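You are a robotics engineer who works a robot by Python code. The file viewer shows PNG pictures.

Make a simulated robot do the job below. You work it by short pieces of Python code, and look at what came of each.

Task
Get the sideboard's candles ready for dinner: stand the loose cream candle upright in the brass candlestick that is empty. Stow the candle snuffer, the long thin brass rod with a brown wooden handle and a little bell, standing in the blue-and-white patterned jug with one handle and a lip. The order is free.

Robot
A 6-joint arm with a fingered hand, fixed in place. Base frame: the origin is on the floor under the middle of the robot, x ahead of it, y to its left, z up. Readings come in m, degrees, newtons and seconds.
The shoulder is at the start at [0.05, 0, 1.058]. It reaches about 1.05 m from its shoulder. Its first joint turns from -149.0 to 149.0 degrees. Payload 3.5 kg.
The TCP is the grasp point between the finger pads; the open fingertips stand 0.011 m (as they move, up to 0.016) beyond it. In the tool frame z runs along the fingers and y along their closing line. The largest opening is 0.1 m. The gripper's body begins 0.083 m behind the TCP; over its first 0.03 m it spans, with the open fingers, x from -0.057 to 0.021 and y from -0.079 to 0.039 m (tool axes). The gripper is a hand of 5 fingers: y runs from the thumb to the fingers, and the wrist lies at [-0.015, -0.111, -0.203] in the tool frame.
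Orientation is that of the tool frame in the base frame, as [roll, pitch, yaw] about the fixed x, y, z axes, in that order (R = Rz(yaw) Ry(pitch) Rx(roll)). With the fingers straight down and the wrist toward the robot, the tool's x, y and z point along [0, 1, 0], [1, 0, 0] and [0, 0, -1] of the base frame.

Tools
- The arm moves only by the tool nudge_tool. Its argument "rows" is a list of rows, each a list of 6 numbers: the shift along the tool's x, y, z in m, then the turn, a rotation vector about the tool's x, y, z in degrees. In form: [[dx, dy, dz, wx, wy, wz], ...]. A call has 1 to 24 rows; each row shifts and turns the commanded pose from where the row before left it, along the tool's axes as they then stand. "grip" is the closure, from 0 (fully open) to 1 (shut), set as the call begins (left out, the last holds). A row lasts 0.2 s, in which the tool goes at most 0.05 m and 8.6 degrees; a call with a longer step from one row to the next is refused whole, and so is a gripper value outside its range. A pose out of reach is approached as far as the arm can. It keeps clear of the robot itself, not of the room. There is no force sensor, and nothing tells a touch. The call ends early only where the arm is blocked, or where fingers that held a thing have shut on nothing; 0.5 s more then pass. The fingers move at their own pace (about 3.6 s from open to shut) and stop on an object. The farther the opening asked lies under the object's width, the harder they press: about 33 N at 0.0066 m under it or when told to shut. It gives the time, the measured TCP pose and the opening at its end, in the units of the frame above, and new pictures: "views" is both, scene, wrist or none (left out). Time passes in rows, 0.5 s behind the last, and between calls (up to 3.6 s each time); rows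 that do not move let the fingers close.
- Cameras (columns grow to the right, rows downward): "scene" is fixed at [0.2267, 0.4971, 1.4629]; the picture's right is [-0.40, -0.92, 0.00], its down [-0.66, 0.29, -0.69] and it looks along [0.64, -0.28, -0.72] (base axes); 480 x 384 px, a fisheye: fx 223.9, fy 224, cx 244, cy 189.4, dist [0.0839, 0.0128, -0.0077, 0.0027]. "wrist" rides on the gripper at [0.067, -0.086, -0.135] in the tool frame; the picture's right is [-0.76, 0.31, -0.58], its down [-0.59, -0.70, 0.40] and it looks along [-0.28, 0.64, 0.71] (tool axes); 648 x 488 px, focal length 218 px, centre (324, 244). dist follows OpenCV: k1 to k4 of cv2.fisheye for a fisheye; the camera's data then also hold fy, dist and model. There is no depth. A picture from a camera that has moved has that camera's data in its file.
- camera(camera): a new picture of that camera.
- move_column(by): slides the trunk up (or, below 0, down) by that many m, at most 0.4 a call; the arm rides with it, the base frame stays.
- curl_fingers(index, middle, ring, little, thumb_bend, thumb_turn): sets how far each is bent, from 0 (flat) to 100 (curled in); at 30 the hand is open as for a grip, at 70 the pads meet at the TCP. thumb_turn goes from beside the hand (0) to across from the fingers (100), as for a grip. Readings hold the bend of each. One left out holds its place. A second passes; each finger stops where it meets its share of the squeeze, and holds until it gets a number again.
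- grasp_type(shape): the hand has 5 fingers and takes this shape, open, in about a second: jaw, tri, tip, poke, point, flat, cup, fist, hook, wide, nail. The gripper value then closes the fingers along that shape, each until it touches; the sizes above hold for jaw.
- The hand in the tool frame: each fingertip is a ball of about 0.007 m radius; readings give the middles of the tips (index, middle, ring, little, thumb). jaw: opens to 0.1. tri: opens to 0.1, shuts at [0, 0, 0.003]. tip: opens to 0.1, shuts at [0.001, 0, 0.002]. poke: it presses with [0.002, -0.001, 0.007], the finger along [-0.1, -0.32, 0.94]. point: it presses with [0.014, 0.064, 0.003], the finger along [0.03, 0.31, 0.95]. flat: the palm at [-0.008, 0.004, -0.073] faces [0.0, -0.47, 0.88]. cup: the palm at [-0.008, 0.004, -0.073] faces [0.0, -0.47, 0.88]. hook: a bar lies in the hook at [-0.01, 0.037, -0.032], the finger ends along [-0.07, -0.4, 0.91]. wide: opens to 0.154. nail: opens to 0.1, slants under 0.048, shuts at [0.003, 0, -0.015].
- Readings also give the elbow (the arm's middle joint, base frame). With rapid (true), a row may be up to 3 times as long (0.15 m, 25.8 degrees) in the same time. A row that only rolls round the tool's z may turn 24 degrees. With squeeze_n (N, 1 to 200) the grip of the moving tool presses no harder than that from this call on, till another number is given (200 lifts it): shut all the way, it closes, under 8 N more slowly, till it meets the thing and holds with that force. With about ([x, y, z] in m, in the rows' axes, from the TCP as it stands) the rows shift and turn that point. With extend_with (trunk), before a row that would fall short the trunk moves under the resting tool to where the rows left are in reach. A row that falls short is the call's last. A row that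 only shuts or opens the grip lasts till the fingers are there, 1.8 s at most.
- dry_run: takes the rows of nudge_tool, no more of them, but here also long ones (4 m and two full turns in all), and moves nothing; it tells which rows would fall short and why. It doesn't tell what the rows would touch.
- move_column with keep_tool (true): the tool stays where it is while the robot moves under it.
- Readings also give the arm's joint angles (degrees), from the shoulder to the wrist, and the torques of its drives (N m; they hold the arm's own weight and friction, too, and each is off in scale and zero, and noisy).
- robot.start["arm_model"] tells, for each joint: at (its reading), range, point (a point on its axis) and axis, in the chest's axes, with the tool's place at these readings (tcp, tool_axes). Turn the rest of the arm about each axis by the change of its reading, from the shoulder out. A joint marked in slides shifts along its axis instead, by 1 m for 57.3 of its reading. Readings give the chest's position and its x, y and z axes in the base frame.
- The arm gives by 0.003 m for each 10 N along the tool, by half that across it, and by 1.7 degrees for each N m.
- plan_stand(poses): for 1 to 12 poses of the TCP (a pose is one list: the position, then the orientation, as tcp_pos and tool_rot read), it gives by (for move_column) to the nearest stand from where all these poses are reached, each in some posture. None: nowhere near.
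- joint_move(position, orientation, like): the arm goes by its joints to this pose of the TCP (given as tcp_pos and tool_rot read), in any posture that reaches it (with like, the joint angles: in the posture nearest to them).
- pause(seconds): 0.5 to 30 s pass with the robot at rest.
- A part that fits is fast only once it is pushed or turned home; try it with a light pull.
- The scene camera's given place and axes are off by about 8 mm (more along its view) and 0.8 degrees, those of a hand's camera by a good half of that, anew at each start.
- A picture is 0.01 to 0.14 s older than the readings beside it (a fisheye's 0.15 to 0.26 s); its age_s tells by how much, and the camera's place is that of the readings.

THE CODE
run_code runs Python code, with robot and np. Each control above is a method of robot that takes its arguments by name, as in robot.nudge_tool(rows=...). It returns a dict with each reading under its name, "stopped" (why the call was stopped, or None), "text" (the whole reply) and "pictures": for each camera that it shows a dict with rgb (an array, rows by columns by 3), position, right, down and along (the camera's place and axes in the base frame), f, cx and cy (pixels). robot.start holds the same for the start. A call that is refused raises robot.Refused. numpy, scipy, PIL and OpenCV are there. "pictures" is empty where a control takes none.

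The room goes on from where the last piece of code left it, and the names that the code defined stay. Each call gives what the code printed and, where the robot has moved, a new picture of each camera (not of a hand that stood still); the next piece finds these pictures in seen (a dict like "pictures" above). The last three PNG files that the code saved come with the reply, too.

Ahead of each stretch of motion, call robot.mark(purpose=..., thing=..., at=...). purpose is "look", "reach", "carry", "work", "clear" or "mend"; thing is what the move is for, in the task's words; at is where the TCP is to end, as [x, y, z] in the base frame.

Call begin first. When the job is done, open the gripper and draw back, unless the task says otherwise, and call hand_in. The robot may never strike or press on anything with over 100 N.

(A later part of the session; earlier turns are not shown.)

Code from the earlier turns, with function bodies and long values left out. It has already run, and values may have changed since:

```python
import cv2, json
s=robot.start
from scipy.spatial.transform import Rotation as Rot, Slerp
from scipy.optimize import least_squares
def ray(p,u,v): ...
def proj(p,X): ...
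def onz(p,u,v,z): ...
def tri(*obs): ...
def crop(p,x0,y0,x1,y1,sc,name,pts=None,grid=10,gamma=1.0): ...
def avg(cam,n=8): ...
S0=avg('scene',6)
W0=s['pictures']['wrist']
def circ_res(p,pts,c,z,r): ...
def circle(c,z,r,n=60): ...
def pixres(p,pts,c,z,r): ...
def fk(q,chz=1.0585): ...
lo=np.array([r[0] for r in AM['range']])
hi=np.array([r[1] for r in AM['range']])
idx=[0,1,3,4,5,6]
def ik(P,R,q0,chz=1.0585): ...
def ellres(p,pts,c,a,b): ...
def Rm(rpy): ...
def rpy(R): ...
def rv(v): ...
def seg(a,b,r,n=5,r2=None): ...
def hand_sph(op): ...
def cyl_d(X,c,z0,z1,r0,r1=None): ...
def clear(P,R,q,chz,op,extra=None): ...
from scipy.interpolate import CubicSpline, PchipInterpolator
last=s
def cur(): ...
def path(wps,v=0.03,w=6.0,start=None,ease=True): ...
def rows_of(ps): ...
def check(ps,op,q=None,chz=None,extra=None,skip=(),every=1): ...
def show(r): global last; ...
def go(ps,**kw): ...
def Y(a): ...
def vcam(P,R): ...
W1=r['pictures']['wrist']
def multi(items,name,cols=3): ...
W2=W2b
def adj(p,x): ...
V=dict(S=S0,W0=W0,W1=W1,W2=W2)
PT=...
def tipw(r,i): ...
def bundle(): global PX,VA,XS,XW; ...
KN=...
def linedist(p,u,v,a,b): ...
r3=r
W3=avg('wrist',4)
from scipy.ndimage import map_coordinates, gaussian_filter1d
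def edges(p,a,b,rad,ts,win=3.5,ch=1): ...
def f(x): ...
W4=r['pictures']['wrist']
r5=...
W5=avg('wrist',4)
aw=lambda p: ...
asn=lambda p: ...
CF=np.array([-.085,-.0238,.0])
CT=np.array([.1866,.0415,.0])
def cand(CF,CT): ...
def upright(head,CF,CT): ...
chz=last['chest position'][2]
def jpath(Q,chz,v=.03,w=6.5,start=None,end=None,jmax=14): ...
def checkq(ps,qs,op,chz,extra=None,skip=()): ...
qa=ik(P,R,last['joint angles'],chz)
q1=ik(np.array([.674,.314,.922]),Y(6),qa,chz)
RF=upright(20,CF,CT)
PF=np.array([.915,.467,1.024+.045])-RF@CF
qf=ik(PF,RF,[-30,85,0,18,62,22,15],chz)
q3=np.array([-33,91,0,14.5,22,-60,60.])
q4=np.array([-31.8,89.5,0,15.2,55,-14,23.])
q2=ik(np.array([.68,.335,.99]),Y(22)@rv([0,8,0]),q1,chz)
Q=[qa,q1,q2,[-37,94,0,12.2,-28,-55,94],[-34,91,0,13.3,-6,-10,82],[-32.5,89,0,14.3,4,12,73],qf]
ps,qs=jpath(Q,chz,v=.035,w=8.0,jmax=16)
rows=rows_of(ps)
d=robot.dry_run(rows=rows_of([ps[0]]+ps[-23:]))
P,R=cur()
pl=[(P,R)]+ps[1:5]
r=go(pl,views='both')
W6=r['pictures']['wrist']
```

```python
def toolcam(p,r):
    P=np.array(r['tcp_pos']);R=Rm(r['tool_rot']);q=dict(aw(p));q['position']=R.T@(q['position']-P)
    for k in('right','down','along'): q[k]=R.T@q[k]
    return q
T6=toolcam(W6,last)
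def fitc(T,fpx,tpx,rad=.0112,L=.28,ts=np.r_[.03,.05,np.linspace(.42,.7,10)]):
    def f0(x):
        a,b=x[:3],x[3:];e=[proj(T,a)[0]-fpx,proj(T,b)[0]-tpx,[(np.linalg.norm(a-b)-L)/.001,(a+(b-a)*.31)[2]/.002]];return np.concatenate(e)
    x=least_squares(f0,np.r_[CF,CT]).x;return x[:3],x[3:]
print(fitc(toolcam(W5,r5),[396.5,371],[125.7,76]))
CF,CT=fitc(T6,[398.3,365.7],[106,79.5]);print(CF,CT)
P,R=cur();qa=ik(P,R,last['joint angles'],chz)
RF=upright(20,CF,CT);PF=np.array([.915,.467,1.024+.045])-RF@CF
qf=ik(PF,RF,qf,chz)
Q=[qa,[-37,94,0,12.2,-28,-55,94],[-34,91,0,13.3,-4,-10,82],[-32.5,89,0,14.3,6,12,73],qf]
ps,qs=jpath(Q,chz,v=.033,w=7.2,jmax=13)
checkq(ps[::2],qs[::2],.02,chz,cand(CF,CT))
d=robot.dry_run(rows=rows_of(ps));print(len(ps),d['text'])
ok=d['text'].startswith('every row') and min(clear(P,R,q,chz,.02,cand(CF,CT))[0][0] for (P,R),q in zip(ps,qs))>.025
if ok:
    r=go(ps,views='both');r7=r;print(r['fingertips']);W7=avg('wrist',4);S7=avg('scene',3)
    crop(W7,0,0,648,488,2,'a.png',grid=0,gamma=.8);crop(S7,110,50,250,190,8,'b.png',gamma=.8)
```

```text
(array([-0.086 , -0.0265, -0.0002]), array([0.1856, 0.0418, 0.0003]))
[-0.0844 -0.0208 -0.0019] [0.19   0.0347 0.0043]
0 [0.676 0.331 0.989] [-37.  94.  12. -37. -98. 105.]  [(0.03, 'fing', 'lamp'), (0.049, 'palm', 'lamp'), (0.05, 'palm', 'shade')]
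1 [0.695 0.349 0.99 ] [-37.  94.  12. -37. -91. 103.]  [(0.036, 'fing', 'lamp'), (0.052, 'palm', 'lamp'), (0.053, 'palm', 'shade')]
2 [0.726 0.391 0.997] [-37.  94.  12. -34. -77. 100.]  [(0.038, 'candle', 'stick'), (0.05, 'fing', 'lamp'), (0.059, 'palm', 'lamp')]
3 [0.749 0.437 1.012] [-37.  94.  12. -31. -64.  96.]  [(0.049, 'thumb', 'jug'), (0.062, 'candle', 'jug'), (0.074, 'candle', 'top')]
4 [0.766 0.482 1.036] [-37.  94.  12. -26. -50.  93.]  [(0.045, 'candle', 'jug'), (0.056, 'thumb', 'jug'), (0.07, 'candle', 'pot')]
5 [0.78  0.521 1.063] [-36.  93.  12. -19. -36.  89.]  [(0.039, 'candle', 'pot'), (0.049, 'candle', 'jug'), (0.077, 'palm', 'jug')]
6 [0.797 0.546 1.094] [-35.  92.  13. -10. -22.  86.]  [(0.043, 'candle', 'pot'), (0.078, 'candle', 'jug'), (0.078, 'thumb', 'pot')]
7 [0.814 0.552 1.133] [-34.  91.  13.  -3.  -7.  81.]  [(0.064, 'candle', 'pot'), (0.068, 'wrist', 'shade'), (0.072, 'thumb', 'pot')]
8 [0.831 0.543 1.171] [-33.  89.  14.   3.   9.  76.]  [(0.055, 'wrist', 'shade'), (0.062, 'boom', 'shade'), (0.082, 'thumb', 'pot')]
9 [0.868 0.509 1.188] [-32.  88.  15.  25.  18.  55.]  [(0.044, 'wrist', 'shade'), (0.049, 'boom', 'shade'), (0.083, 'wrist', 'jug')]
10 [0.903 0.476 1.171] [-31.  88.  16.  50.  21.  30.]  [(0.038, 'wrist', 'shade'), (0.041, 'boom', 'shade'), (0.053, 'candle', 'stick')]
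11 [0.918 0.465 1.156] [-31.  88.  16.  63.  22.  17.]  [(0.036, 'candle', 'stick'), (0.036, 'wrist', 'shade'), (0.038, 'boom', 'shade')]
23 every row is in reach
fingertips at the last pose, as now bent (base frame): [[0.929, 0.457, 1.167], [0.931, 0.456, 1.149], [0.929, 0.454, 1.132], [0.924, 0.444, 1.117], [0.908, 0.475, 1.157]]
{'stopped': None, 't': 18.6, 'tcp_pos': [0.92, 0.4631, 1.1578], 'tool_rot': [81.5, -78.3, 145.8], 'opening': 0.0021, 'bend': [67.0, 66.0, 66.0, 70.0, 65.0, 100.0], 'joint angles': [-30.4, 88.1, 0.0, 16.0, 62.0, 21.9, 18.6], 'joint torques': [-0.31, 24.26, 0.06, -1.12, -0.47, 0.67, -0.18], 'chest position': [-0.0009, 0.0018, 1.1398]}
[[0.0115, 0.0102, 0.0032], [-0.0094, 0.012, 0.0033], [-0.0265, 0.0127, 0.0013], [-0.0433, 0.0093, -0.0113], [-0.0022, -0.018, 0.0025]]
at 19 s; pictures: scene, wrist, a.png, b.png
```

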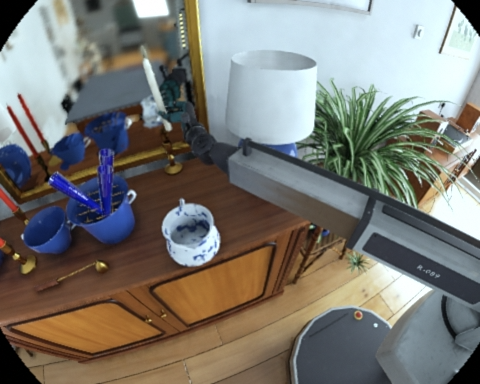

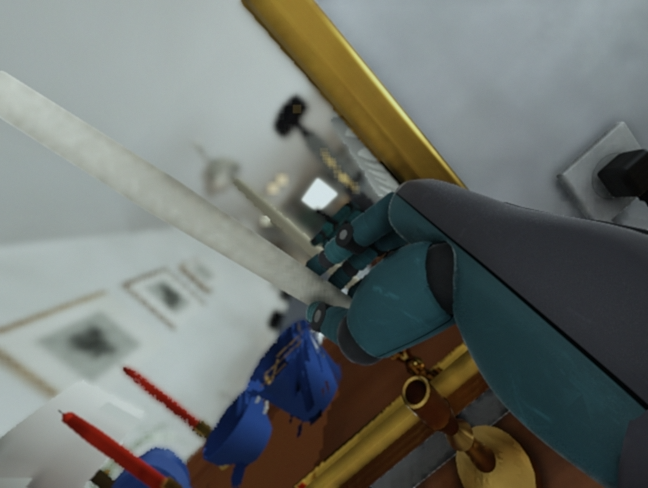

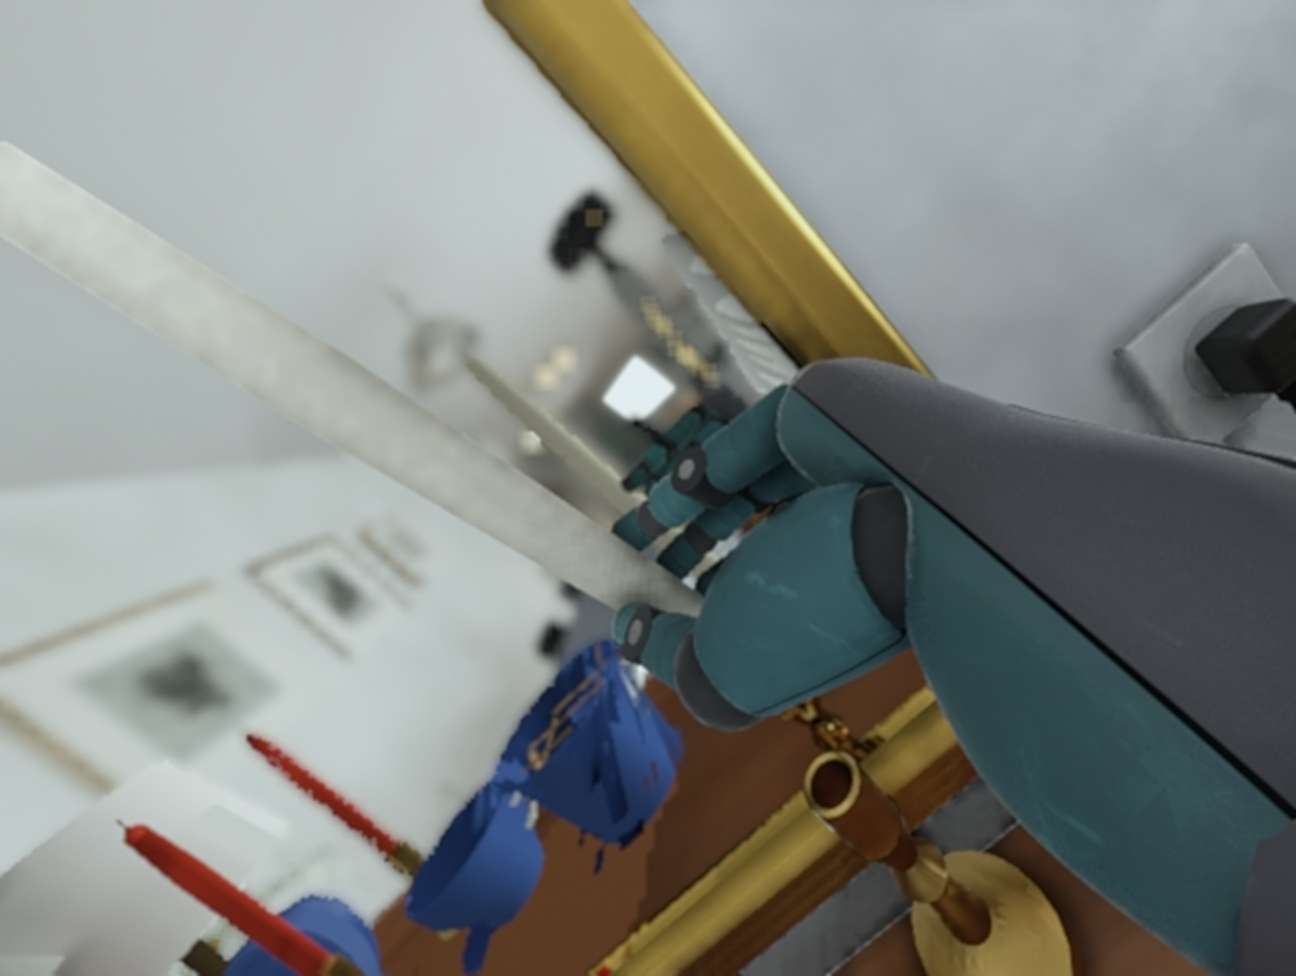

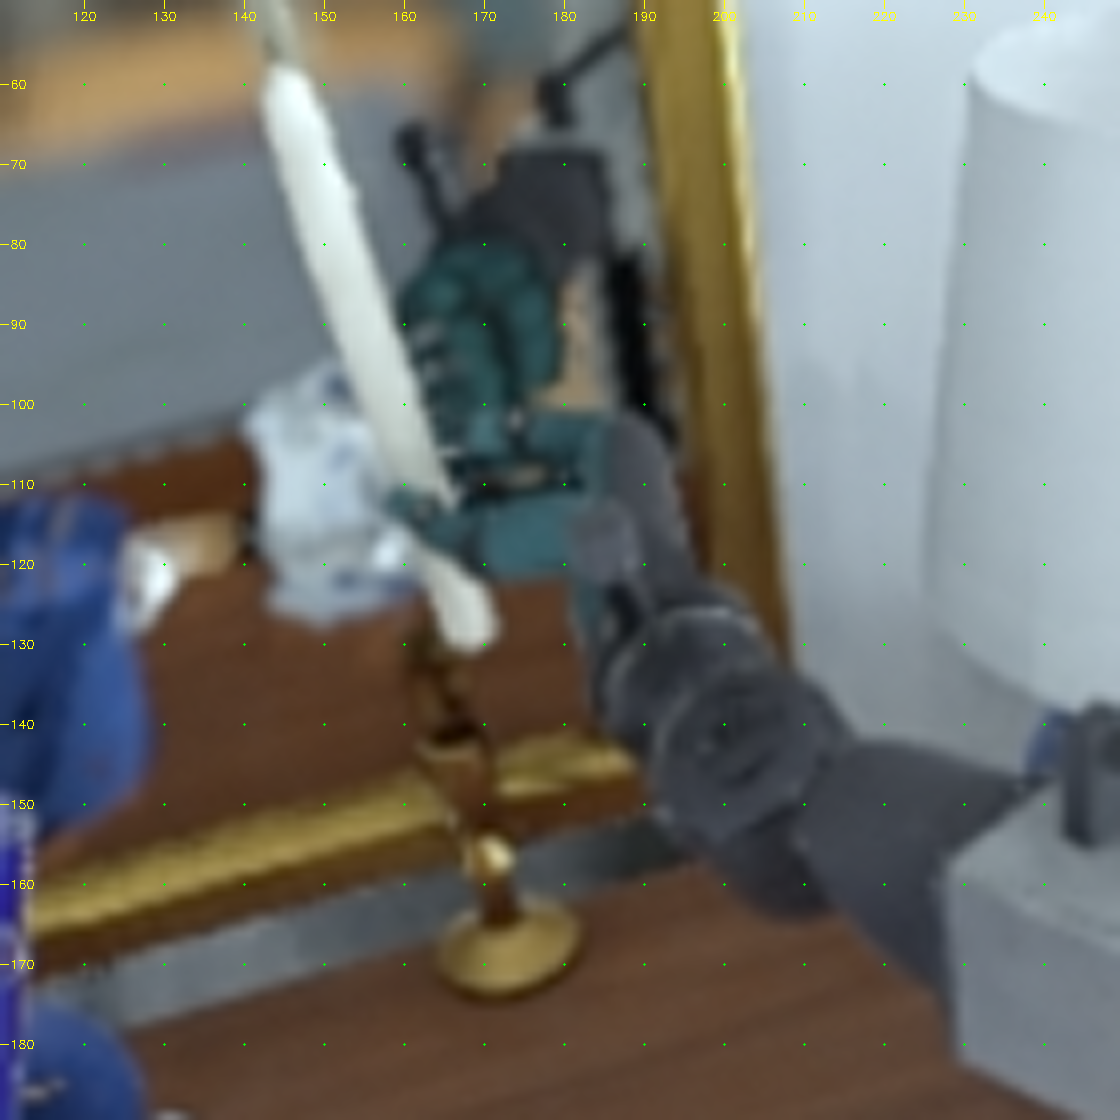

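```python
T7=toolcam(W7,r7)
def tipcirc(T,r):
    out=[]
    for t in r['fingertips']:
        t=np.array(t);d=t-T['position'];d/=np.linalg.norm(d);u=np.cross(d,[1,0,0]);u/=np.linalg.norm(u);v=np.cross(d,u)
        out+=[t+.007*(np.cos(a)*u+np.sin(a)*v) for a in np.linspace(0,6.28,14)]
    return proj(T,np.array(out))
multi([(W7,328,290,45,tipcirc(T7,r7)),(W5,328,290,45,tipcirc(toolcam(W5,r5),r5)),(W7,416,390,25),(S7,165,122,20),(S7,147,60,20),(W7,490,450,45)],'a.png')
crop(W7,0,50,380,340,4,'b.png',grid=20,gamma=2.0)
```

```text
at 19 s; pictures: a.png, b.png
```

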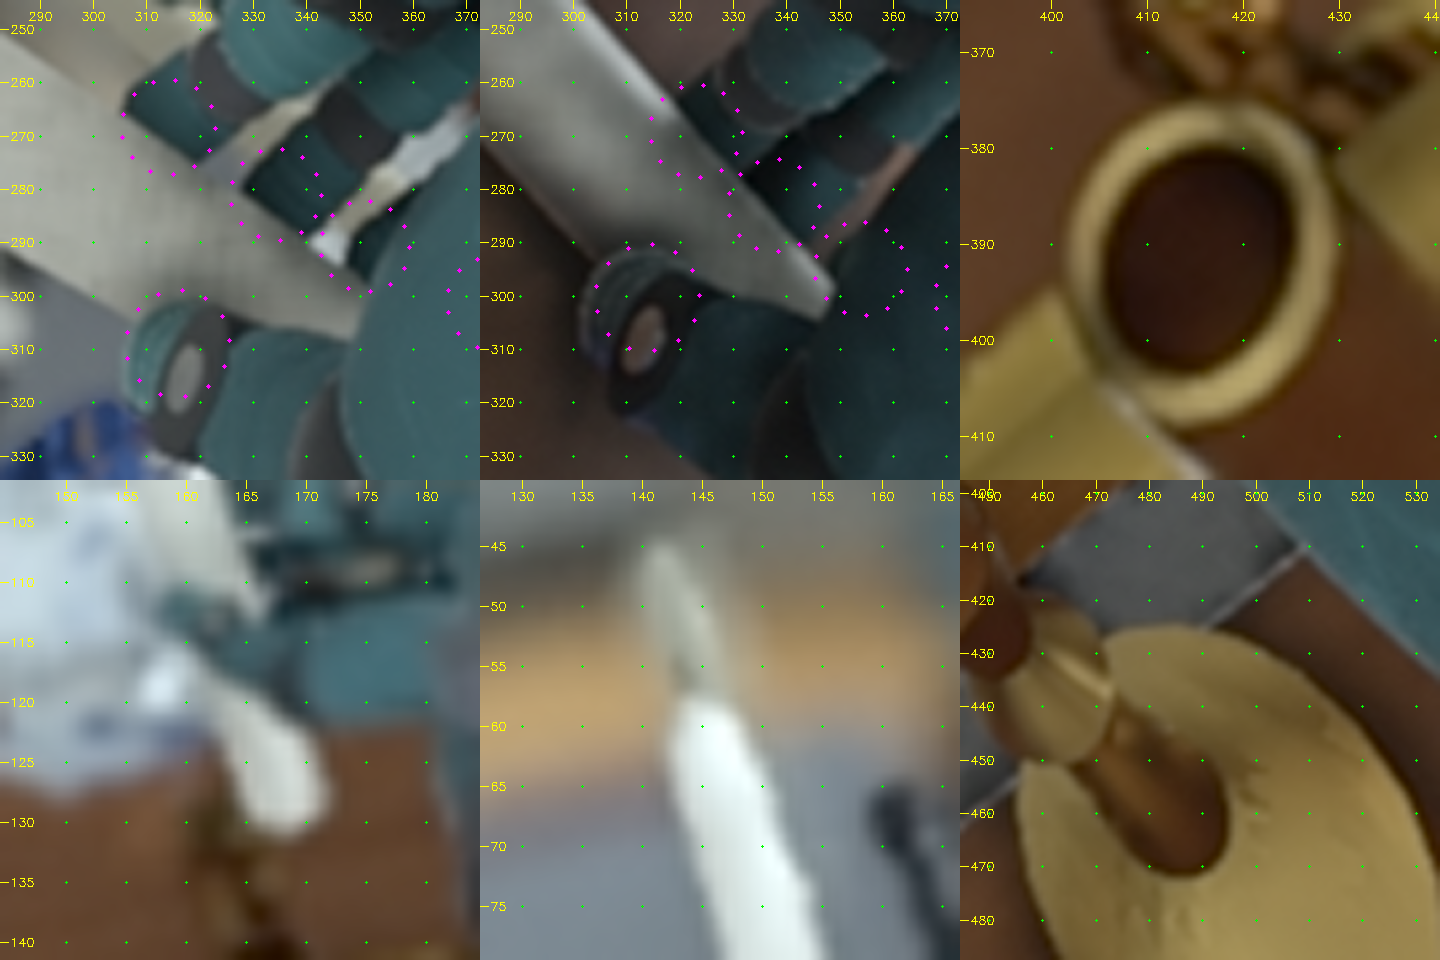

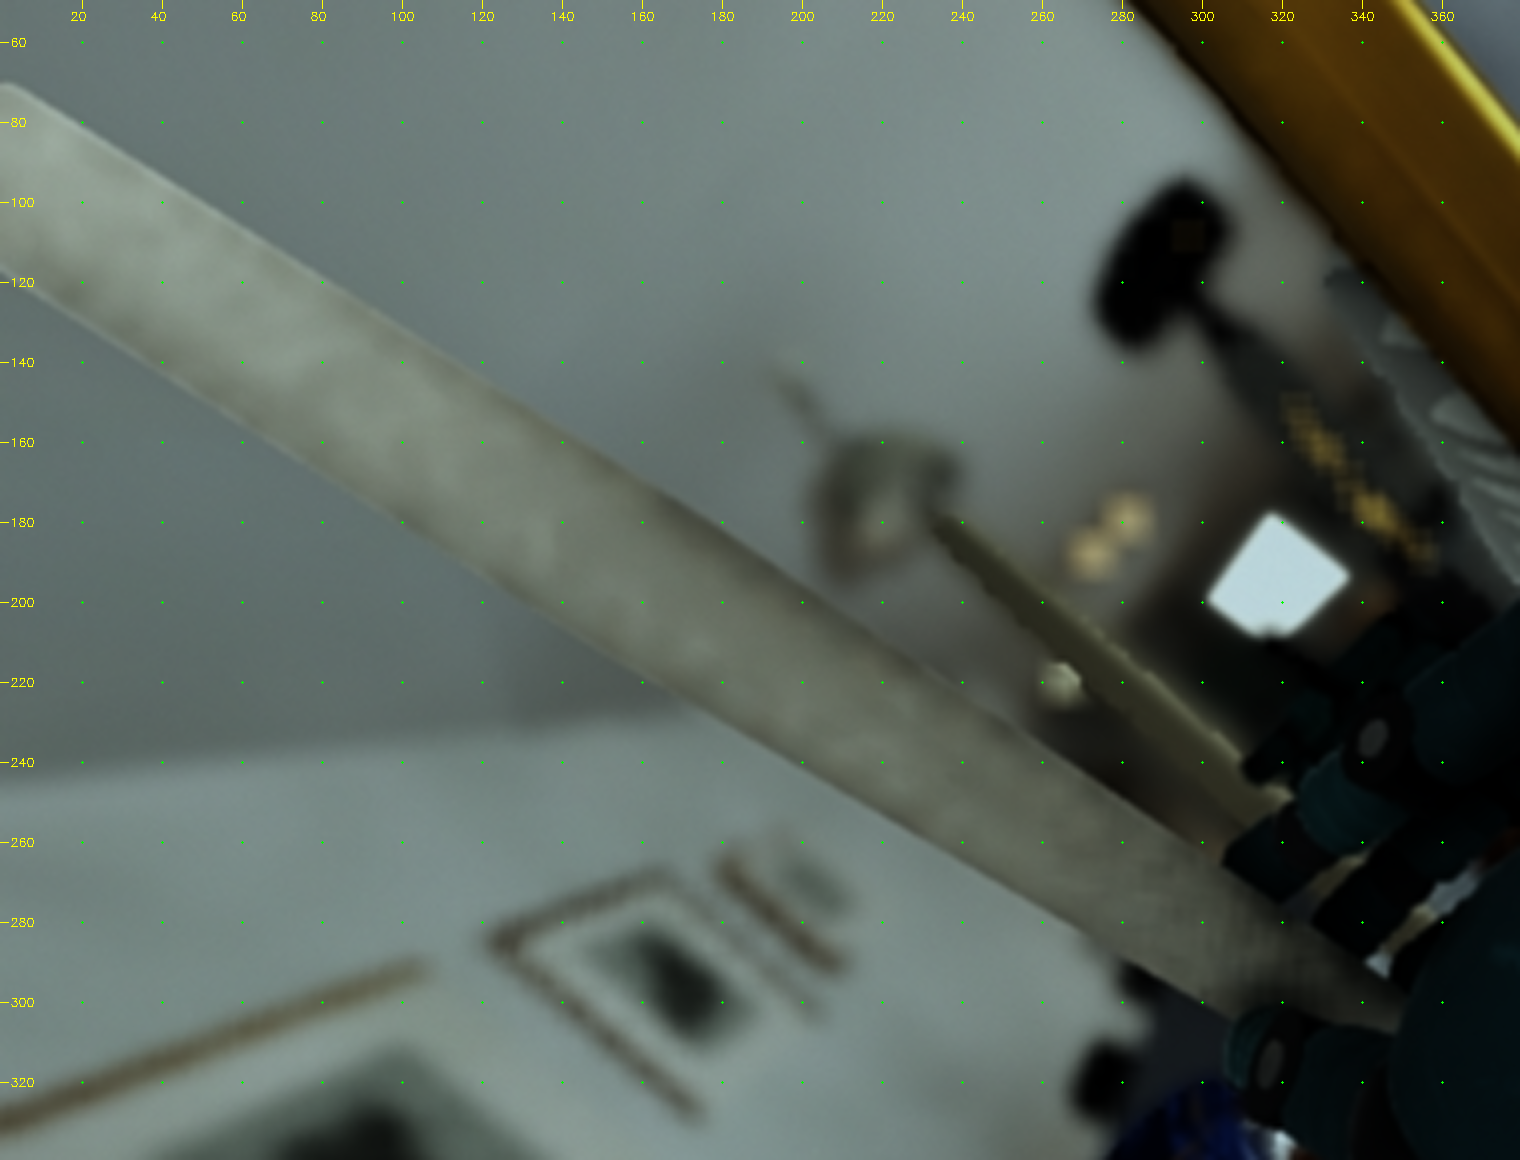

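```python
def ellipse_edge(p,c,r0,r1,sign=1,n=48,ch=0):
    g=p['rgb'][...,ch].astype(float);out=[]
    for a in np.linspace(0,2*np.pi,n,endpoint=False):
        u=np.linspace(r0,r1,120);pp=np.array(c)+u[:,None]*[np.cos(a),np.sin(a)];v=map_coordinates(g,[pp[:,1],pp[:,0]],order=3)
        out.append(pp[(sign*np.gradient(gaussian_filter1d(v,3))).argmax()])
    return np.array(out)
e7=ellipse_edge(W7,(415.5,392),5,14.5);print(cv2.fitEllipse(e7.astype(np.float32)))
V['W7']=W7;V['W4']=W4
c=cv2.fitEllipse(e7.astype(np.float32))[0]
PT['sock']=PT['sock'][:3]+[('W7',c[0]+.1,c[1]+.1)]
PT['ctip']=[('W3',49,114.7),('W4',43.7,84.8),('W2',260,158.3)]
KN=KN[:8]+[('W7',tipw(r7,0),314.5,267.5,1.0)]
bundle();A=VA
r=least_squares(lambda x:circ_res(aw(W7),e7,x[:2],PX['sock'][2],x[2]),[.946,.483,.012]);print('socket',r.x,np.std(r.fun))
def crad(t): return np.interp(t,[0,.72,.97,1],[.0112,.0112,.00825,.001])
def cedges(p,a,b,ts,win=3.0,half=2.0):
    out=[];im=p['rgb'].astype(float);feat=np.dstack([im.mean(2),(im[...,0]-im[...,2])*1.5])
    for t in ts:
        X=a+(b-a)*t;n=np.cross(X-p['position'],b-a);n/=np.linalg.norm(n)
        e=proj(p,[X,X+(b-a)*.01]);d=e[1]-e[0];d/=np.linalg.norm(d);nn=np.array([-d[1],d[0]])
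        for sg in(-1,1):
            c=proj(p,X+sg*n*crad(t))[0];o=nn*np.sign((c-e[0])@nn)
            if not(5<c[0]<im.shape[1]-5 and 5<c[1]<im.shape[0]-5): continue
            u=np.linspace(-win,win,61);pp=c+u[:,None]*o;gr=0
            for ch in range(2):
                v=np.mean([map_coordinates(feat[...,ch],[pp[:,1]+k*d[1],pp[:,0]+k*d[0]],order=1) for k in np.linspace(-half,half,9)],0)
                gr=gr+np.gradient(gaussian_filter1d(v,3))**2
            i=gr.argmax()
            if 3<i<57: out.append((t,sg,*pp[i]))
    return out
def eres(p,E,a,b): return np.array([abs(linedist(p,u,v,a,b))-crad(t) for t,sg,u,v in E])
def tos(p,r):
    P=np.array(r['tcp_pos']);R=Rm(r['tool_rot']);q=dict(asn(p));q['position']=R.T@(q['position']-P)
    for k in('right','down','along'): q[k]=R.T@q[k]
    return q
T7=toolcam(W7,r7);TS=tos(S7,r7)
man=[(.62,1,180,183.5),(.62,1,160,217),(.4,1,280,249),(.4,1,260,276),(.9,1,40,94),(.9,1,20,129)]
f=lambda x:np.r_[eres(T7,man,x[:3],x[3:])/.0005,(proj(TS,x[:3])[0]-[168.2,128.3])/.5,(proj(TS,x[3:])[0]-[144.5,56.5])/1,(np.linalg.norm(x[:3]-x[3:])-.281)/.001]
x=least_squares(f,[-.088,0,0,.19,0,0]).x;print(x,f(x))
E7=cedges(T7,x[:3],x[3:],np.linspace(.37,.94,45));ES=cedges(TS,x[:3],x[3:],np.r_[.03,.06,.09,np.linspace(.55,.9,10)],win=2,half=1)
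g=lambda x:np.r_[eres(T7,E7,x[:3],x[3:])/.0005,eres(TS,ES,x[:3],x[3:])/.003,(proj(TS,x[:3])[0]-[168.2,128.3])/.5,(proj(TS,x[3:])[0]-[144.5,56.5])/1,(np.linalg.norm(x[:3]-x[3:])-.281)/.001]
x=least_squares(g,x,loss='soft_l1').x;print('both',x,(eres(T7,E7,x[:3],x[3:])*1000).round(1),(eres(TS,ES,x[:3],x[3:])*1000).round(1))
h=lambda y:np.r_[eres(T7,E7,y[:3],y[3:])/.0002,(y[0]-x[0])*1000,(y[3]-x[3])*1000]
print('wrist only',least_squares(h,x,loss='cauchy').x)
CF,CT=x[:3],x[3:]
crop(W7,0,50,460,420,3,'b.png',grid=20,gamma=1.5,pts=np.r_[[e[2:] for e in E7],proj(T7,[CF])])
```

```text
((415.4340515136719, 391.3509826660156), (20.23064422607422, 25.878984451293945), 22.733966827392578)
XS [ 0.0023 -0.0004  0.003  -0.161   0.533  -0.1087] XW [-0.0016 -0.0003  0.0105 -0.705  -0.186  -0.4279] cost 12.760614905896563
sock [0.9419 0.4773 1.0194] [0.0039 0.001  0.0033] [('W1', [-0.1, 0.2]), ('W2', [0.2, -0.1]), ('S', [0.5, 0.5]), ('W7', [-0.3, 0.0])]
foot [0.9456 0.4799 0.8955] [0.0047 0.0014 0.0045] [('W1', [-0.1, -0.0]), ('W2', [0.0, 0.2]), ('S', [-0.3, -0.4])]
cb [0.5885 0.3062 0.8977] [0.0013 0.0012 0.0028] [('W1', [-0.2, -0.3]), ('W2', [0.1, -0.0]), ('S', [0.5, 0.4])]
cor [0.5249 0.0748 0.8805] [0.0013 0.0015 0.0023] [('W1', [-0.2, -0.1]), ('W0', [0.0, 0.2]), ('S', [-0.1, -0.4])]
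estop [ 0.1857 -0.1668  0.258 ] [0.0043 0.0065 0.0125] [('W1', [-0.0, 0.2]), ('W2', [0.0, -0.2]), ('S', [-0.1, -0.0])]
mir [1.0019 0.3038 0.9121] [0.0478 0.0117 0.0313] [('W2', [-0.0, -0.0]), ('S', [0.1, -0.0])]
fl [0.4061 0.5424 0.    ] [0.0034 0.0037 0.002 ] [('W1', [0.1, -0.0]), ('W2', [-0.1, 0.1]), ('S', [-0.1, -0.1])]
led [ 0.0849 -0.2255  0.2471] [0.0059 0.0092 0.015 ] [('W2', [0.1, -0.0]), ('S', [-0.1, 0.1])]
ctip [0.8699 0.3042 0.8916] [0.0051 0.0027 0.0052] [('W3', [-0.0, 0.0]), ('W4', [0.0, -0.0]), ('W2', [-0.0, 0.1])]
W2 [ 0.1 -0.3]
W0 [ 0.9 -0.9]
S [-0.2  0.4]
S [-0.2  0.1]
S [ 0.2 -0.5]
S [-0.1 -0. ]
S [-0.1 -0.1]
S [-0.1 -0.2]
W7 [-0.   0.7]
socket [0.9423 0.4765 0.0111] 0.00033007188198533186
[-0.0953  0.0071  0.0165  0.1841 -0.0175 -0.0036] [-1.2754 -0.3415  0.582  -0.2396 -0.3818 -0.2003  0.4031 -0.5164 -2.1931  1.1855  0.135 ]
both [-0.0953  0.0081  0.0182  0.1825 -0.023  -0.0136] [ 0.1  0.1  0.1  0.1  0.2  0.2  0.3  0.2  0.1  0.1  0.  -0.   1.1  0.  -0.1  0.  -0.2  0.  -0.2  0.1 -0.1  0.1 -0.1  0.1 -0.2  0.1 -0.2  0.  -0.2
  0.1 -0.2  0.6 -0.2 -0.4 -0.2 -0.7 -0.2 -0.8 -0.2  0.1 -0.3 -0.7 -0.2 -0.5 -0.3 -0.6 -0.3 -0.5 -0.2 -0.5 -0.3 -0.5 -0.4 -0.4 -0.1 -0.4 -0.  -0.2
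  0.2 -0.   0.3 -0.   0.2 -0.   0.1 -0.   0.2 -0.  -0.   0.  -0.1  0.1 -0.1  0.   0.2  0.1  0.2  0.2  0.2  0.3  0.2  0.3  0.2  0.3  0.2  0.3  0.2
  0.3  0.2  0.3] [ 0.4 -0.3 -0.2 -0.2 -0.1 -1.9 -0.9  0.7 -1.1 -0.1 -0.9  0.1 -1.1 -0.3 -1.  -0.3 -0.6 -0.2 -1.   0.9 -0.6  0.8 -0.8  0.8 -0.8  1.2]
wrist only [-0.0953  0.0099  0.0209  0.1825 -0.0239 -0.0151]
at 19 s; pictures: b.png
```

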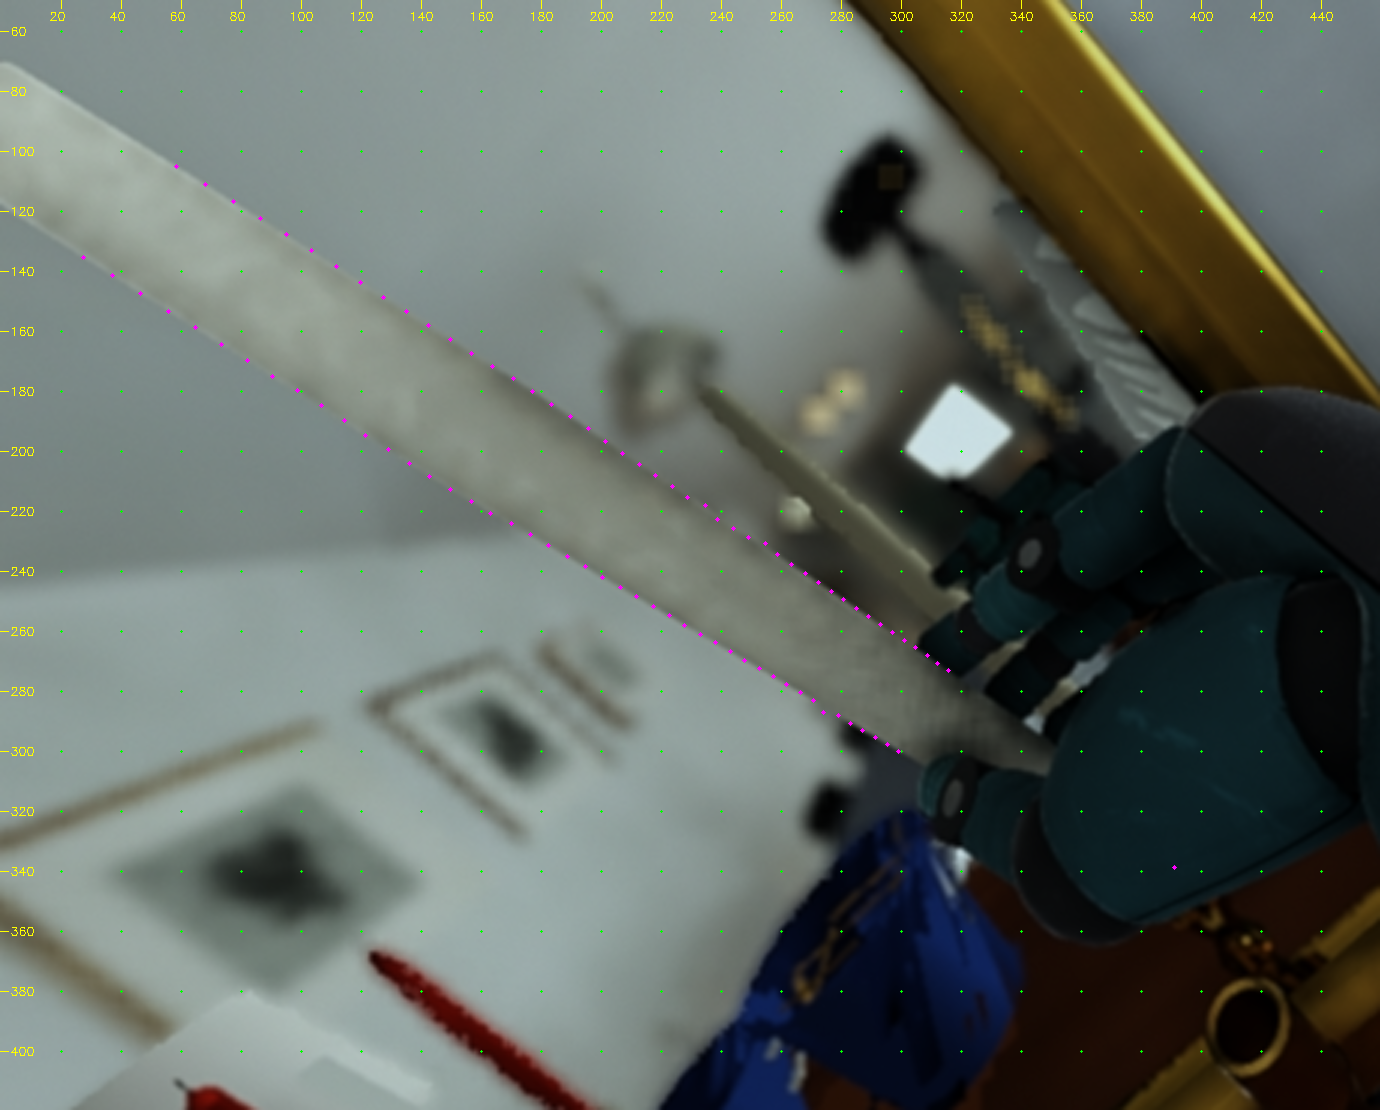

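```python
V['W5']=W5;V['W6']=W6
multi([(W6,120,70,25),(W6,205,30,25),(W7,565,178,25),(W2,322,108,25),(W3,372,192,15),(W6,275,105,15),(W7,620,128,25),(W2,335,85,20),(W6,250,35,25)],'a.png')
multi([(W3,345,262,30,tipcirc(toolcam(W3,r3),r3)),(W0,360,245,35,tipcirc(toolcam(W0,s),s)),(W3,310,325,25,tipcirc(toolcam(W3,r3),r3))],'b.png')
```

```text
at 19 s; pictures: a.png, b.png
```

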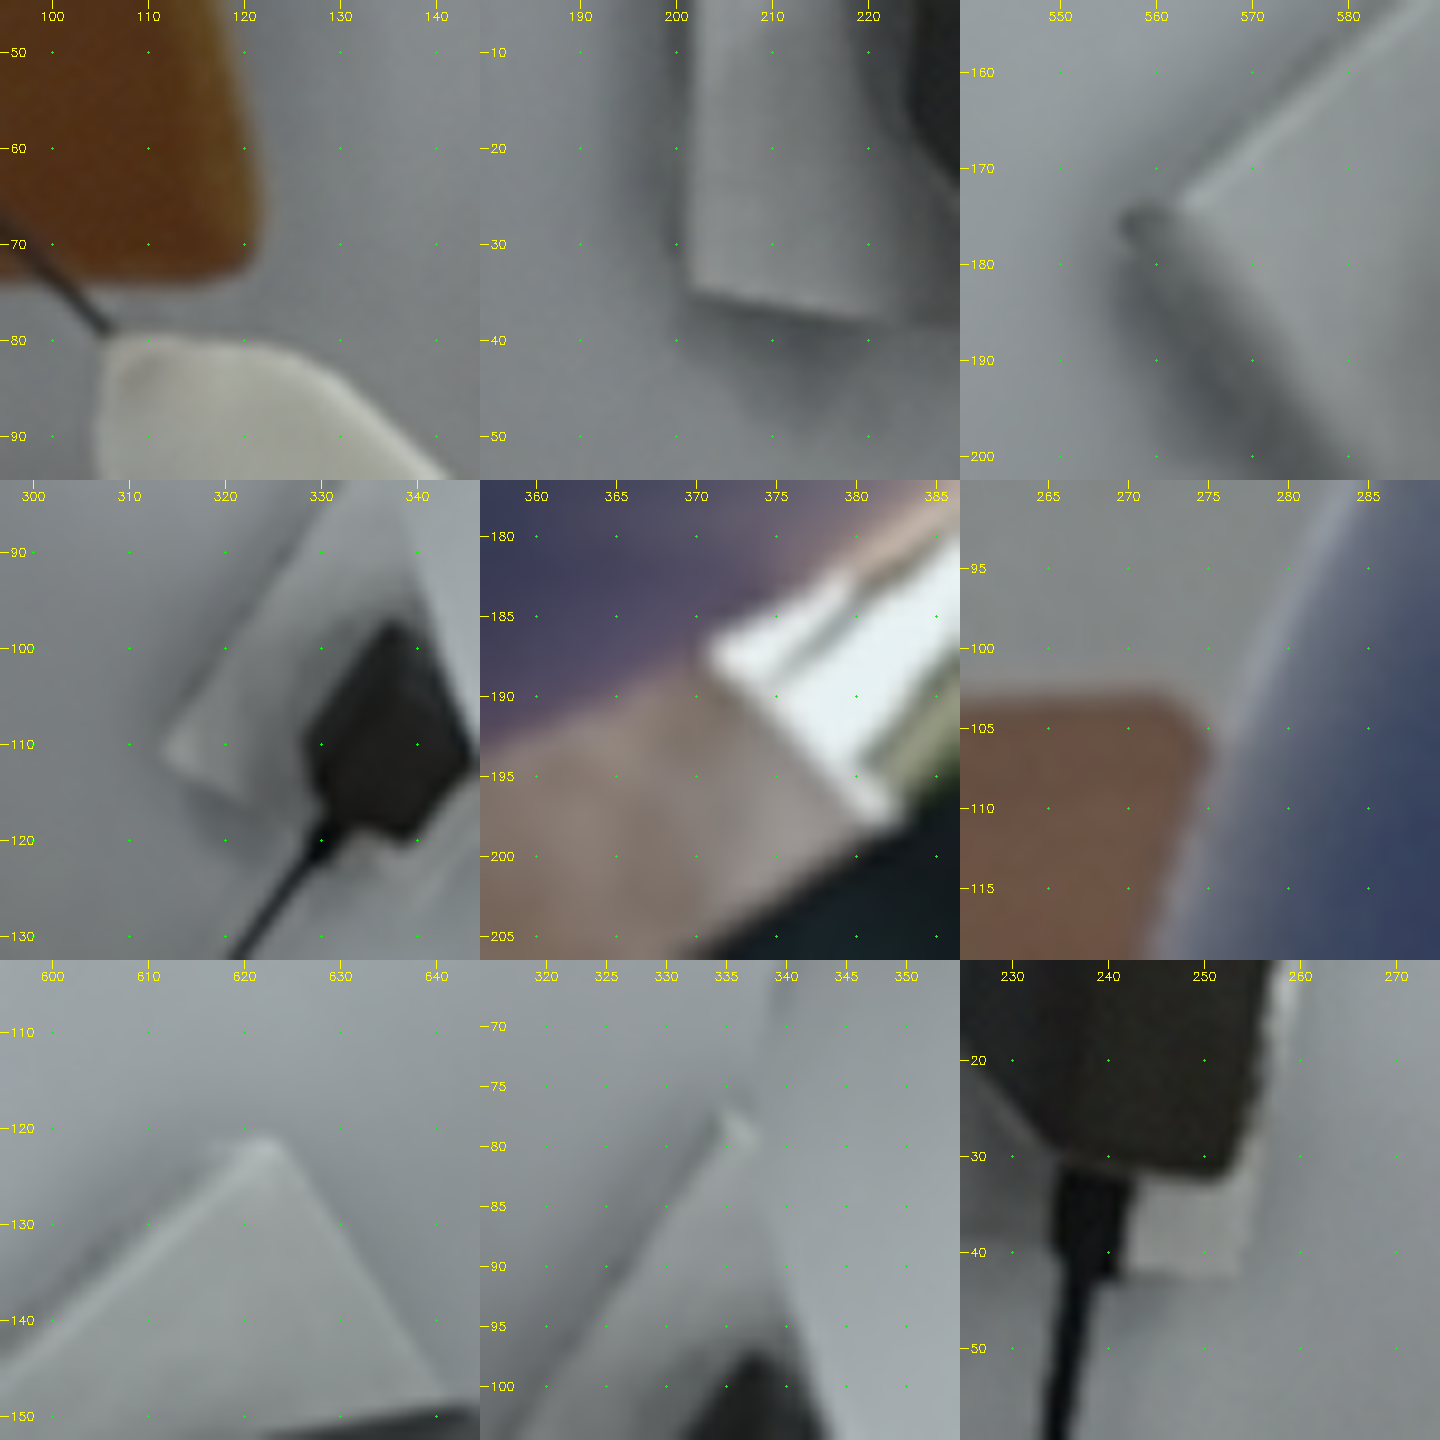

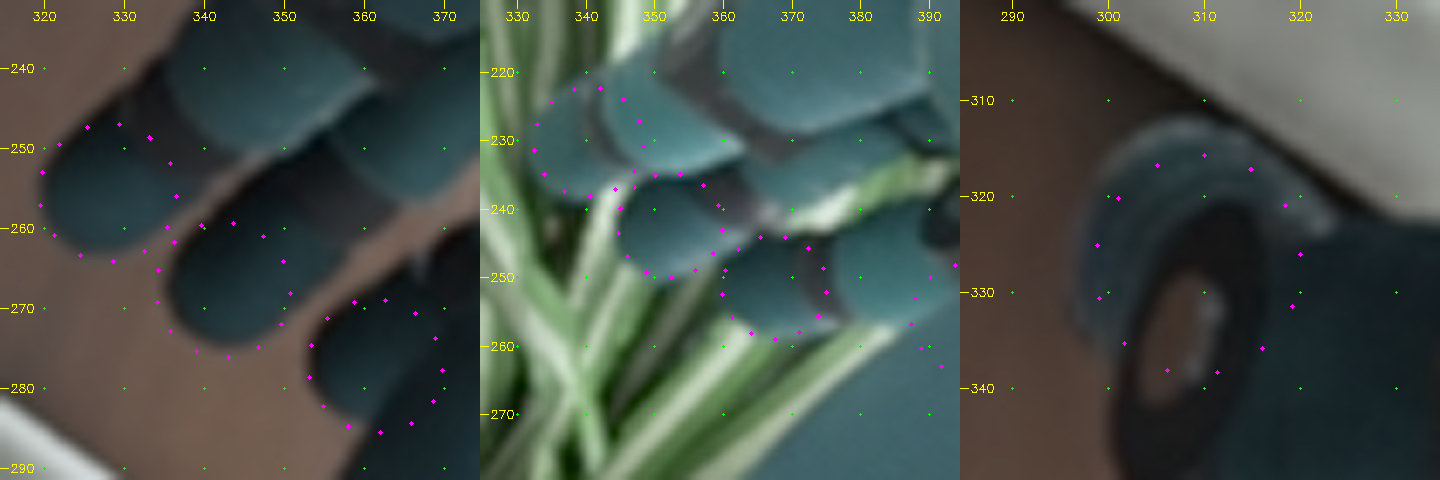

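```python
def curve_edges(p,Xs,win=3.0,mask=None,feat=None):
    im=p['rgb'].astype(float);q=proj(p,Xs);out=[]
    for i in range(1,len(q)-1):
        c=q[i];d=q[i+1]-q[i-1];d/=np.linalg.norm(d);o=np.array([-d[1],d[0]])
        if (Xs[i]-p['position'])@p['along']<=0.02 or not(5<c[0]<im.shape[1]-5 and 5<c[1]<im.shape[0]-5) or (mask and not mask(*c)): continue
        u=np.linspace(-win,win,61);pp=c+u[:,None]*o;gr=0
        for ch in range(3):
            v=np.mean([map_coordinates(im[...,ch],[pp[:,1]+k*d[1],pp[:,0]+k*d[0]],order=1) for k in(-1,-.5,0,.5,1)],0);gr=gr+np.gradient(gaussian_filter1d(v,3))**2
        j=gr.argmax()
        if 3<j<57: out.append(pp[j])
    return np.array(out)
def rays(p,uv): 
    uv=np.atleast_2d(uv)
    if p.get('model')=='fisheye':
        x=(uv[:,0]-p['cx'])/p['f'];y=(uv[:,1]-p['cy'])/p['fy'];td=np.hypot(x,y);th=td.copy();k=p['dist']
        for _ in range(8): th-=(th*(1+k[0]*th**2+k[1]*th**4+k[2]*th**6+k[3]*th**8)-td)/(1+3*k[0]*th**2+5*k[1]*th**4+7*k[2]*th**6+9*k[3]*th**8)
        d=np.stack([np.sin(th)*x/td,np.sin(th)*y/td,np.cos(th)],1)
    else: d=np.c_[(uv[:,0]-p['cx'])/p['f'],(uv[:,1]-p['cy'])/p['f'],np.ones(len(uv))]
    d=d@np.array([p['right'],p['down'],p['along']]);return d/np.linalg.norm(d,axis=1)[:,None]
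def ld(p,uv,a,b):
    n=np.cross(rays(p,uv),b-a);n/=np.linalg.norm(n,axis=1)[:,None];return n@(p['position']-a)
def cres(p,uv,c,z,r):
    d=rays(p,uv);X=p['position']+d*((z-p['position'][2])/d[:,2])[:,None];v=X[:,:2]-c;n=np.linalg.norm(v,axis=1);v/=n[:,None]
    Q=np.c_[c+r*v,np.full(len(v),z)];q=proj(p,Q);t=proj(p,Q+1e-4*np.c_[-v[:,1],v[:,0],0*n])-q;t/=np.linalg.norm(t,axis=1)[:,None]
    e=np.array(uv)-q;return e[:,0]*t[:,1]-e[:,1]*t[:,0]
A=VA;A['W5']=aw(W5);A['W6']=aw(W6)
man={'W1':[(113,96),(117,90),(126,88),(120,107),(132,114.5),(145,117.3),(155,115),(158.7,109),(153,100)],'W2':[(136.5,76),(141,69.5),(150,67.7),(143,88),(158,99),(174,103.2),(184,101),(188,94),(181,83)],
 'W7':[(473,426.5),(485,424.7),(500,428),(520,444),(532,466),(455,460),(457.5,478)]}
r=least_squares(lambda x:np.concatenate([cres(A[c],man[c],x[:2],x[2],x[3]) for c in man]),[.945,.48,.89,.04]);print(r.x,r.fun.round(1));fx=r.x
FE={'W1':curve_edges(A['W1'],circle(fx[:2],fx[2],fx[3],40),2,lambda u,v:not(127<u<146 and v<100)),'W2':curve_edges(A['W2'],circle(fx[:2],fx[2],fx[3],40),2,lambda u,v:not(153<u<175 and v<82)),'W7':curve_edges(A['W7'],circle(fx[:2],fx[2],fx[3],50),3,lambda u,v:not(u<474 and v<454))}
SE={'W7':e7,'W1':ellipse_edge(W1,(134,41.3),1.5,10.5,n=24)}
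a0=np.array([.588,.3096,.9]);b0=np.array([.870,.309,.899]);XW0=np.array([-0.0017,0.0002,0.0039,-0.3735,-0.0802,-0.2028])
CE={c:np.array([e[2:] for e in edges(adj(V[c],XW0),a0,b0,.0112,ts)]) for c,ts in dict(W0=np.linspace(.27,.42,4),W1=np.linspace(.06,.7,10),W2=np.linspace(.06,.7,10),W3=np.linspace(.25,.7,10),W4=np.linspace(.42,.7,10)).items()}
multi([(W1,136,102,30,FE['W1']),(W2,162,86,30,FE['W2']),(W7,490,450,50,FE['W7']),(W1,135,42,15,SE['W1']),(W7,416,390,20,SE['W7'])],'a.png')
PTS={k:v for k,v in PT.items() if k in('cor','estop','fl','led')}
PTS['plate']=[('W6',202.5,34.7),('W7',563.5,174.5),('W2',315.3,112)]
E7a=np.array(E7);ESa=np.array(ES)
wv=['W0','W1','W2','W3','W4','W6','W7'];m=12+6*len(wv);names=list(PTS)
P7=np.array(r7['tcp_pos']);R7=Rm(r7['tool_rot'])
KN2=KN+[('W3',tipw(r3,0),327.6,254.6,.7),('W3',tipw(r3,1),343,267,.7),('W0',tipw(s,1),352.3,243,.8)]
def big(x,rep=False):
    C={'S':adj(S0,x[:6])}
    for i,k in enumerate(wv): C[k]=adj(adj(V[k],x[6:12]),x[12+6*i:18+6*i])
    y=x[m:];cx0,cy0,cy1,cz,cr,L=y[:6];sx,sy,sz,sr,fz,fr=y[6:12];ha,hb=y[12:15],y[15:18];e={}
    e['pri']=np.r_[x[:6]/[.005,.005,.01,.5,.5,.5],x[6:12]/[.003,.003,.006,.3,.3,.3],x[12:m]/np.tile([.0005]*3+[.1]*3,len(wv))]
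    a=np.array([cx0,cy0,cz]);b=np.array([cx0+L,cy1,cz])
    for c in CE: e['ce'+c]=(np.abs(ld(C[c],CE[c],a,b))-cr)/(np.linalg.norm(C[c]['position']-(a+b)/2)/218*.8)
    e['cb']=np.concatenate([(proj(C[c],a)[0]-[u,v])/.5 for c,u,v in PT['cb']]);e['ct']=np.concatenate([(proj(C[c],b)[0]-[u,v])/.7 for c,u,v in PT['ctip']])
    e['sock']=np.concatenate([(proj(C[c],[sx,sy,sz])[0]-[u,v])/.4 for c,u,v in PT['sock'][:3]])
    for c in SE: e['se'+c]=cres(C[c],SE[c],np.array([sx,sy]),sz,sr)/1.2
    for c in FE: e['fe'+c]=cres(C[c],FE[c],np.array([sx,sy]),fz,fr)/1.2
    e['fs']=(proj(C['S'],[sx,sy,fz])[0]-[173,167.8])/.5
    e['kn']=np.concatenate([(proj(C[c],X)[0]-[u,v])/sg for c,X,u,v,sg in KN2])
    for i,n in enumerate(names):
        X=y[18+3*i:21+3*i];e[n]=np.concatenate([(proj(C[c],X)[0]-[u,v])/(.5 if n not in('plate','cor') else .9) for c,u,v in PTS[n]]+([[X[2]/.002]] if n=='fl' else []))
    A_,B_=P7+R7@ha,P7+R7@hb
    e['h7']=(np.abs(ld(C['W7'],E7a[:,2:],A_,B_))-crad(E7a[:,0])*cr/.0112)/np.where(E7a[:,0]<.68,.0007,.002)
    e['hs']=(np.abs(ld(C['S'],ESa[:,2:],A_,B_))-crad(ESa[:,0]))/.003
    e['hp']=np.r_[(proj(C['S'],A_)[0]-[168.2,128.3])/.5,(proj(C['S'],B_)[0]-[144.5,55.5])/1.5,(np.linalg.norm(ha-hb)-L)/.001]
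    if rep:
        for k,v in e.items(): print(k,v.round(1) if len(v)<26 else (v.mean().round(2),v.std().round(2)))
    return np.concatenate(list(e.values()))
x0=np.r_[XS,XW,np.zeros(6*len(wv)),.588,.308,.308,.898,.0112,.282,.943,.478,1.02,.011,fx[2],fx[3],CF,CT,np.ravel([tri(*[(A[c],u,v) for c,u,v in PTS[n]])[0] for n in names])]
rb=least_squares(big,x0,x_scale='jac',loss='soft_l1',f_scale=2);x=rb.x;cov=np.linalg.inv(rb.jac.T@rb.jac);sd=np.sqrt(np.diag(cov));big(x,True)
print('XS',x[:6],'XW',x[6:12],sd[6:12]);print(x[m:m+18]);print(sd[m:m+18]);print(x[m+18:].reshape(-1,3));print(x[12:m].reshape(-1,6))
```

```text
[0.945  0.4783 0.8959 0.0363] [ 0.3  0.3 -0.3  0.2 -0.3 -0.2  0.2 -0.2  0.2  0.5  0.4 -0.3  0.3 -0.4 -0.1  0.7  0.   0.3  0.4  0.3 -0.6 -0.5  0.2  0.  -1.2]
pri (np.float64(-0.05), np.float64(0.59))
ceW0 [0.  0.1 0.1 0.1 0.  0.1 0. ]
ceW1 [0.2 0.2 0.3 0.1 0.4 0.1 0.4 0.2 0.2 0.2 0.3 0.  0.2 0.1 0.3 0.1 0.2 0.  0.5 0. ]
ceW2 [ 0.2  0.6  0.2  0.4  0.1  0.4 -0.2  0.4  0.2  0.3  0.2  0.3  0.1  0.2  0.   0.2  0.2  0.4  0.1  0.1]
ceW3 [ 0.3 -0.2  0.2 -0.3  0.3 -0.2  0.1 -0.1  0.1 -0.   0.   0.1  0.  -0.1 -0.  -0.  -0.1 -0.1 -0.1 -0.1]
ceW4 [-0.  -0.2  0.1  0.1 -0.  -0.1 -0.1  0.2  0.  -0.1  0.   0.1  0.   0.1  0.   0.1 -0.2 -0.1 -0.1 -0.2]
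cb [-0.4 -0.6 -0.5 -0.   0.8  1.4]
ct [-0.3  0.3  0.1 -0.1 -0.2 -0.4]
sock [ 0.2  0.3 -0.5 -0.   0.8  1.4]
seW7 (np.float64(-0.11), np.float64(0.32))
seW1 [ 0.4  0.5 -0.   1.   0.6  0.9  0.7  0.7  0.8  0.8  0.8  0.7  0.7  0.3  0.6  0.5  0.9  0.4  0.2  0.4  0.3  0.3  0.4  0.3]
feW1 (np.float64(-0.07), np.float64(0.15))
feW2 (np.float64(-0.04), np.float64(0.2))
feW7 [-0.4 -0.5 -0.3 -0.5 -0.2  0.4  0.2  0.2  0.3 -0.   0.2  0.1  0.2  0.3 -0.1  0.1 -0.1  0.1  0.2 -0.1  0.5 -0. ]
fs [ 0.1 -1.3]
kn [ 0.7 -0.5  1.2 -0.8  0.1  0.2  0.  -0.1  0.4 -1.  -0.  -0.2  0.  -0.3 -0.4 -0.3  0.   0.8  0.6  0.9 -0.8  0.5 -0.3 -0.4]
cor [-0.3 -0.4  0.   0.5 -0.4 -0.6]
estop [ 0.1  0.4  0.1 -0.4 -0.4  0.1]
fl [ 0.1 -0.2  0.2  0.5 -0.5 -0.2 -0. ]
led [ 0.4 -0.1 -0.4  0.4]
plate [ 0.1 -2.   0.1 40.9  9.6  2.9]
h7 (np.float64(-0.0), np.float64(0.33))
hs (np.float64(-0.09), np.float64(0.27))
hp [ 0.3 -1.  -0.4  2.1  0.3]
XS [ 0.001   0.0002  0.002  -0.1512  0.6198 -0.0796] XW [-0.0017 -0.0001  0.0107 -0.6703 -0.2134 -0.3481] [0.0006 0.0006 0.001  0.1498 0.1191 0.0959]
[ 0.5889  0.3065  0.3061  0.8951  0.0111  0.2778  0.9448  0.4783  1.0175  0.0111  0.8966  0.0356 -0.0922  0.0051  0.0149  0.1834 -0.0213 -0.0108]
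[0.001  0.0008 0.0007 0.0012 0.0001 0.0015 0.0023 0.0007 0.0017 0.0002 0.0025 0.0003 0.0039 0.002  0.0029 0.0042 0.0017 0.0027]
[[ 0.5252  0.0754  0.8804]
 [ 0.184  -0.1685  0.2525]
 [ 0.406   0.5435 -0.0001]
 [ 0.0823 -0.2282  0.2406]
 [ 1.1462  0.1082  0.8935]]
[[ 0.0002 -0.0002 -0.0001  0.0186  0.0203 -0.0273]
 [-0.0003  0.0001  0.0001 -0.0629 -0.0467 -0.0817]
 [-0.0001 -0.      0.     -0.0476  0.0376 -0.0368]
 [ 0.0001  0.0002 -0.     -0.0111  0.0107 -0.0219]
 [ 0.0001 -0.0001  0.      0.0009  0.0111  0.0122]
 [ 0.     -0.0002 -0.0002  0.1347 -0.025   0.0389]
 [-0.0002  0.0001  0.0002 -0.0669 -0.0314  0.0832]]
at 19 s; pictures: a.png
```

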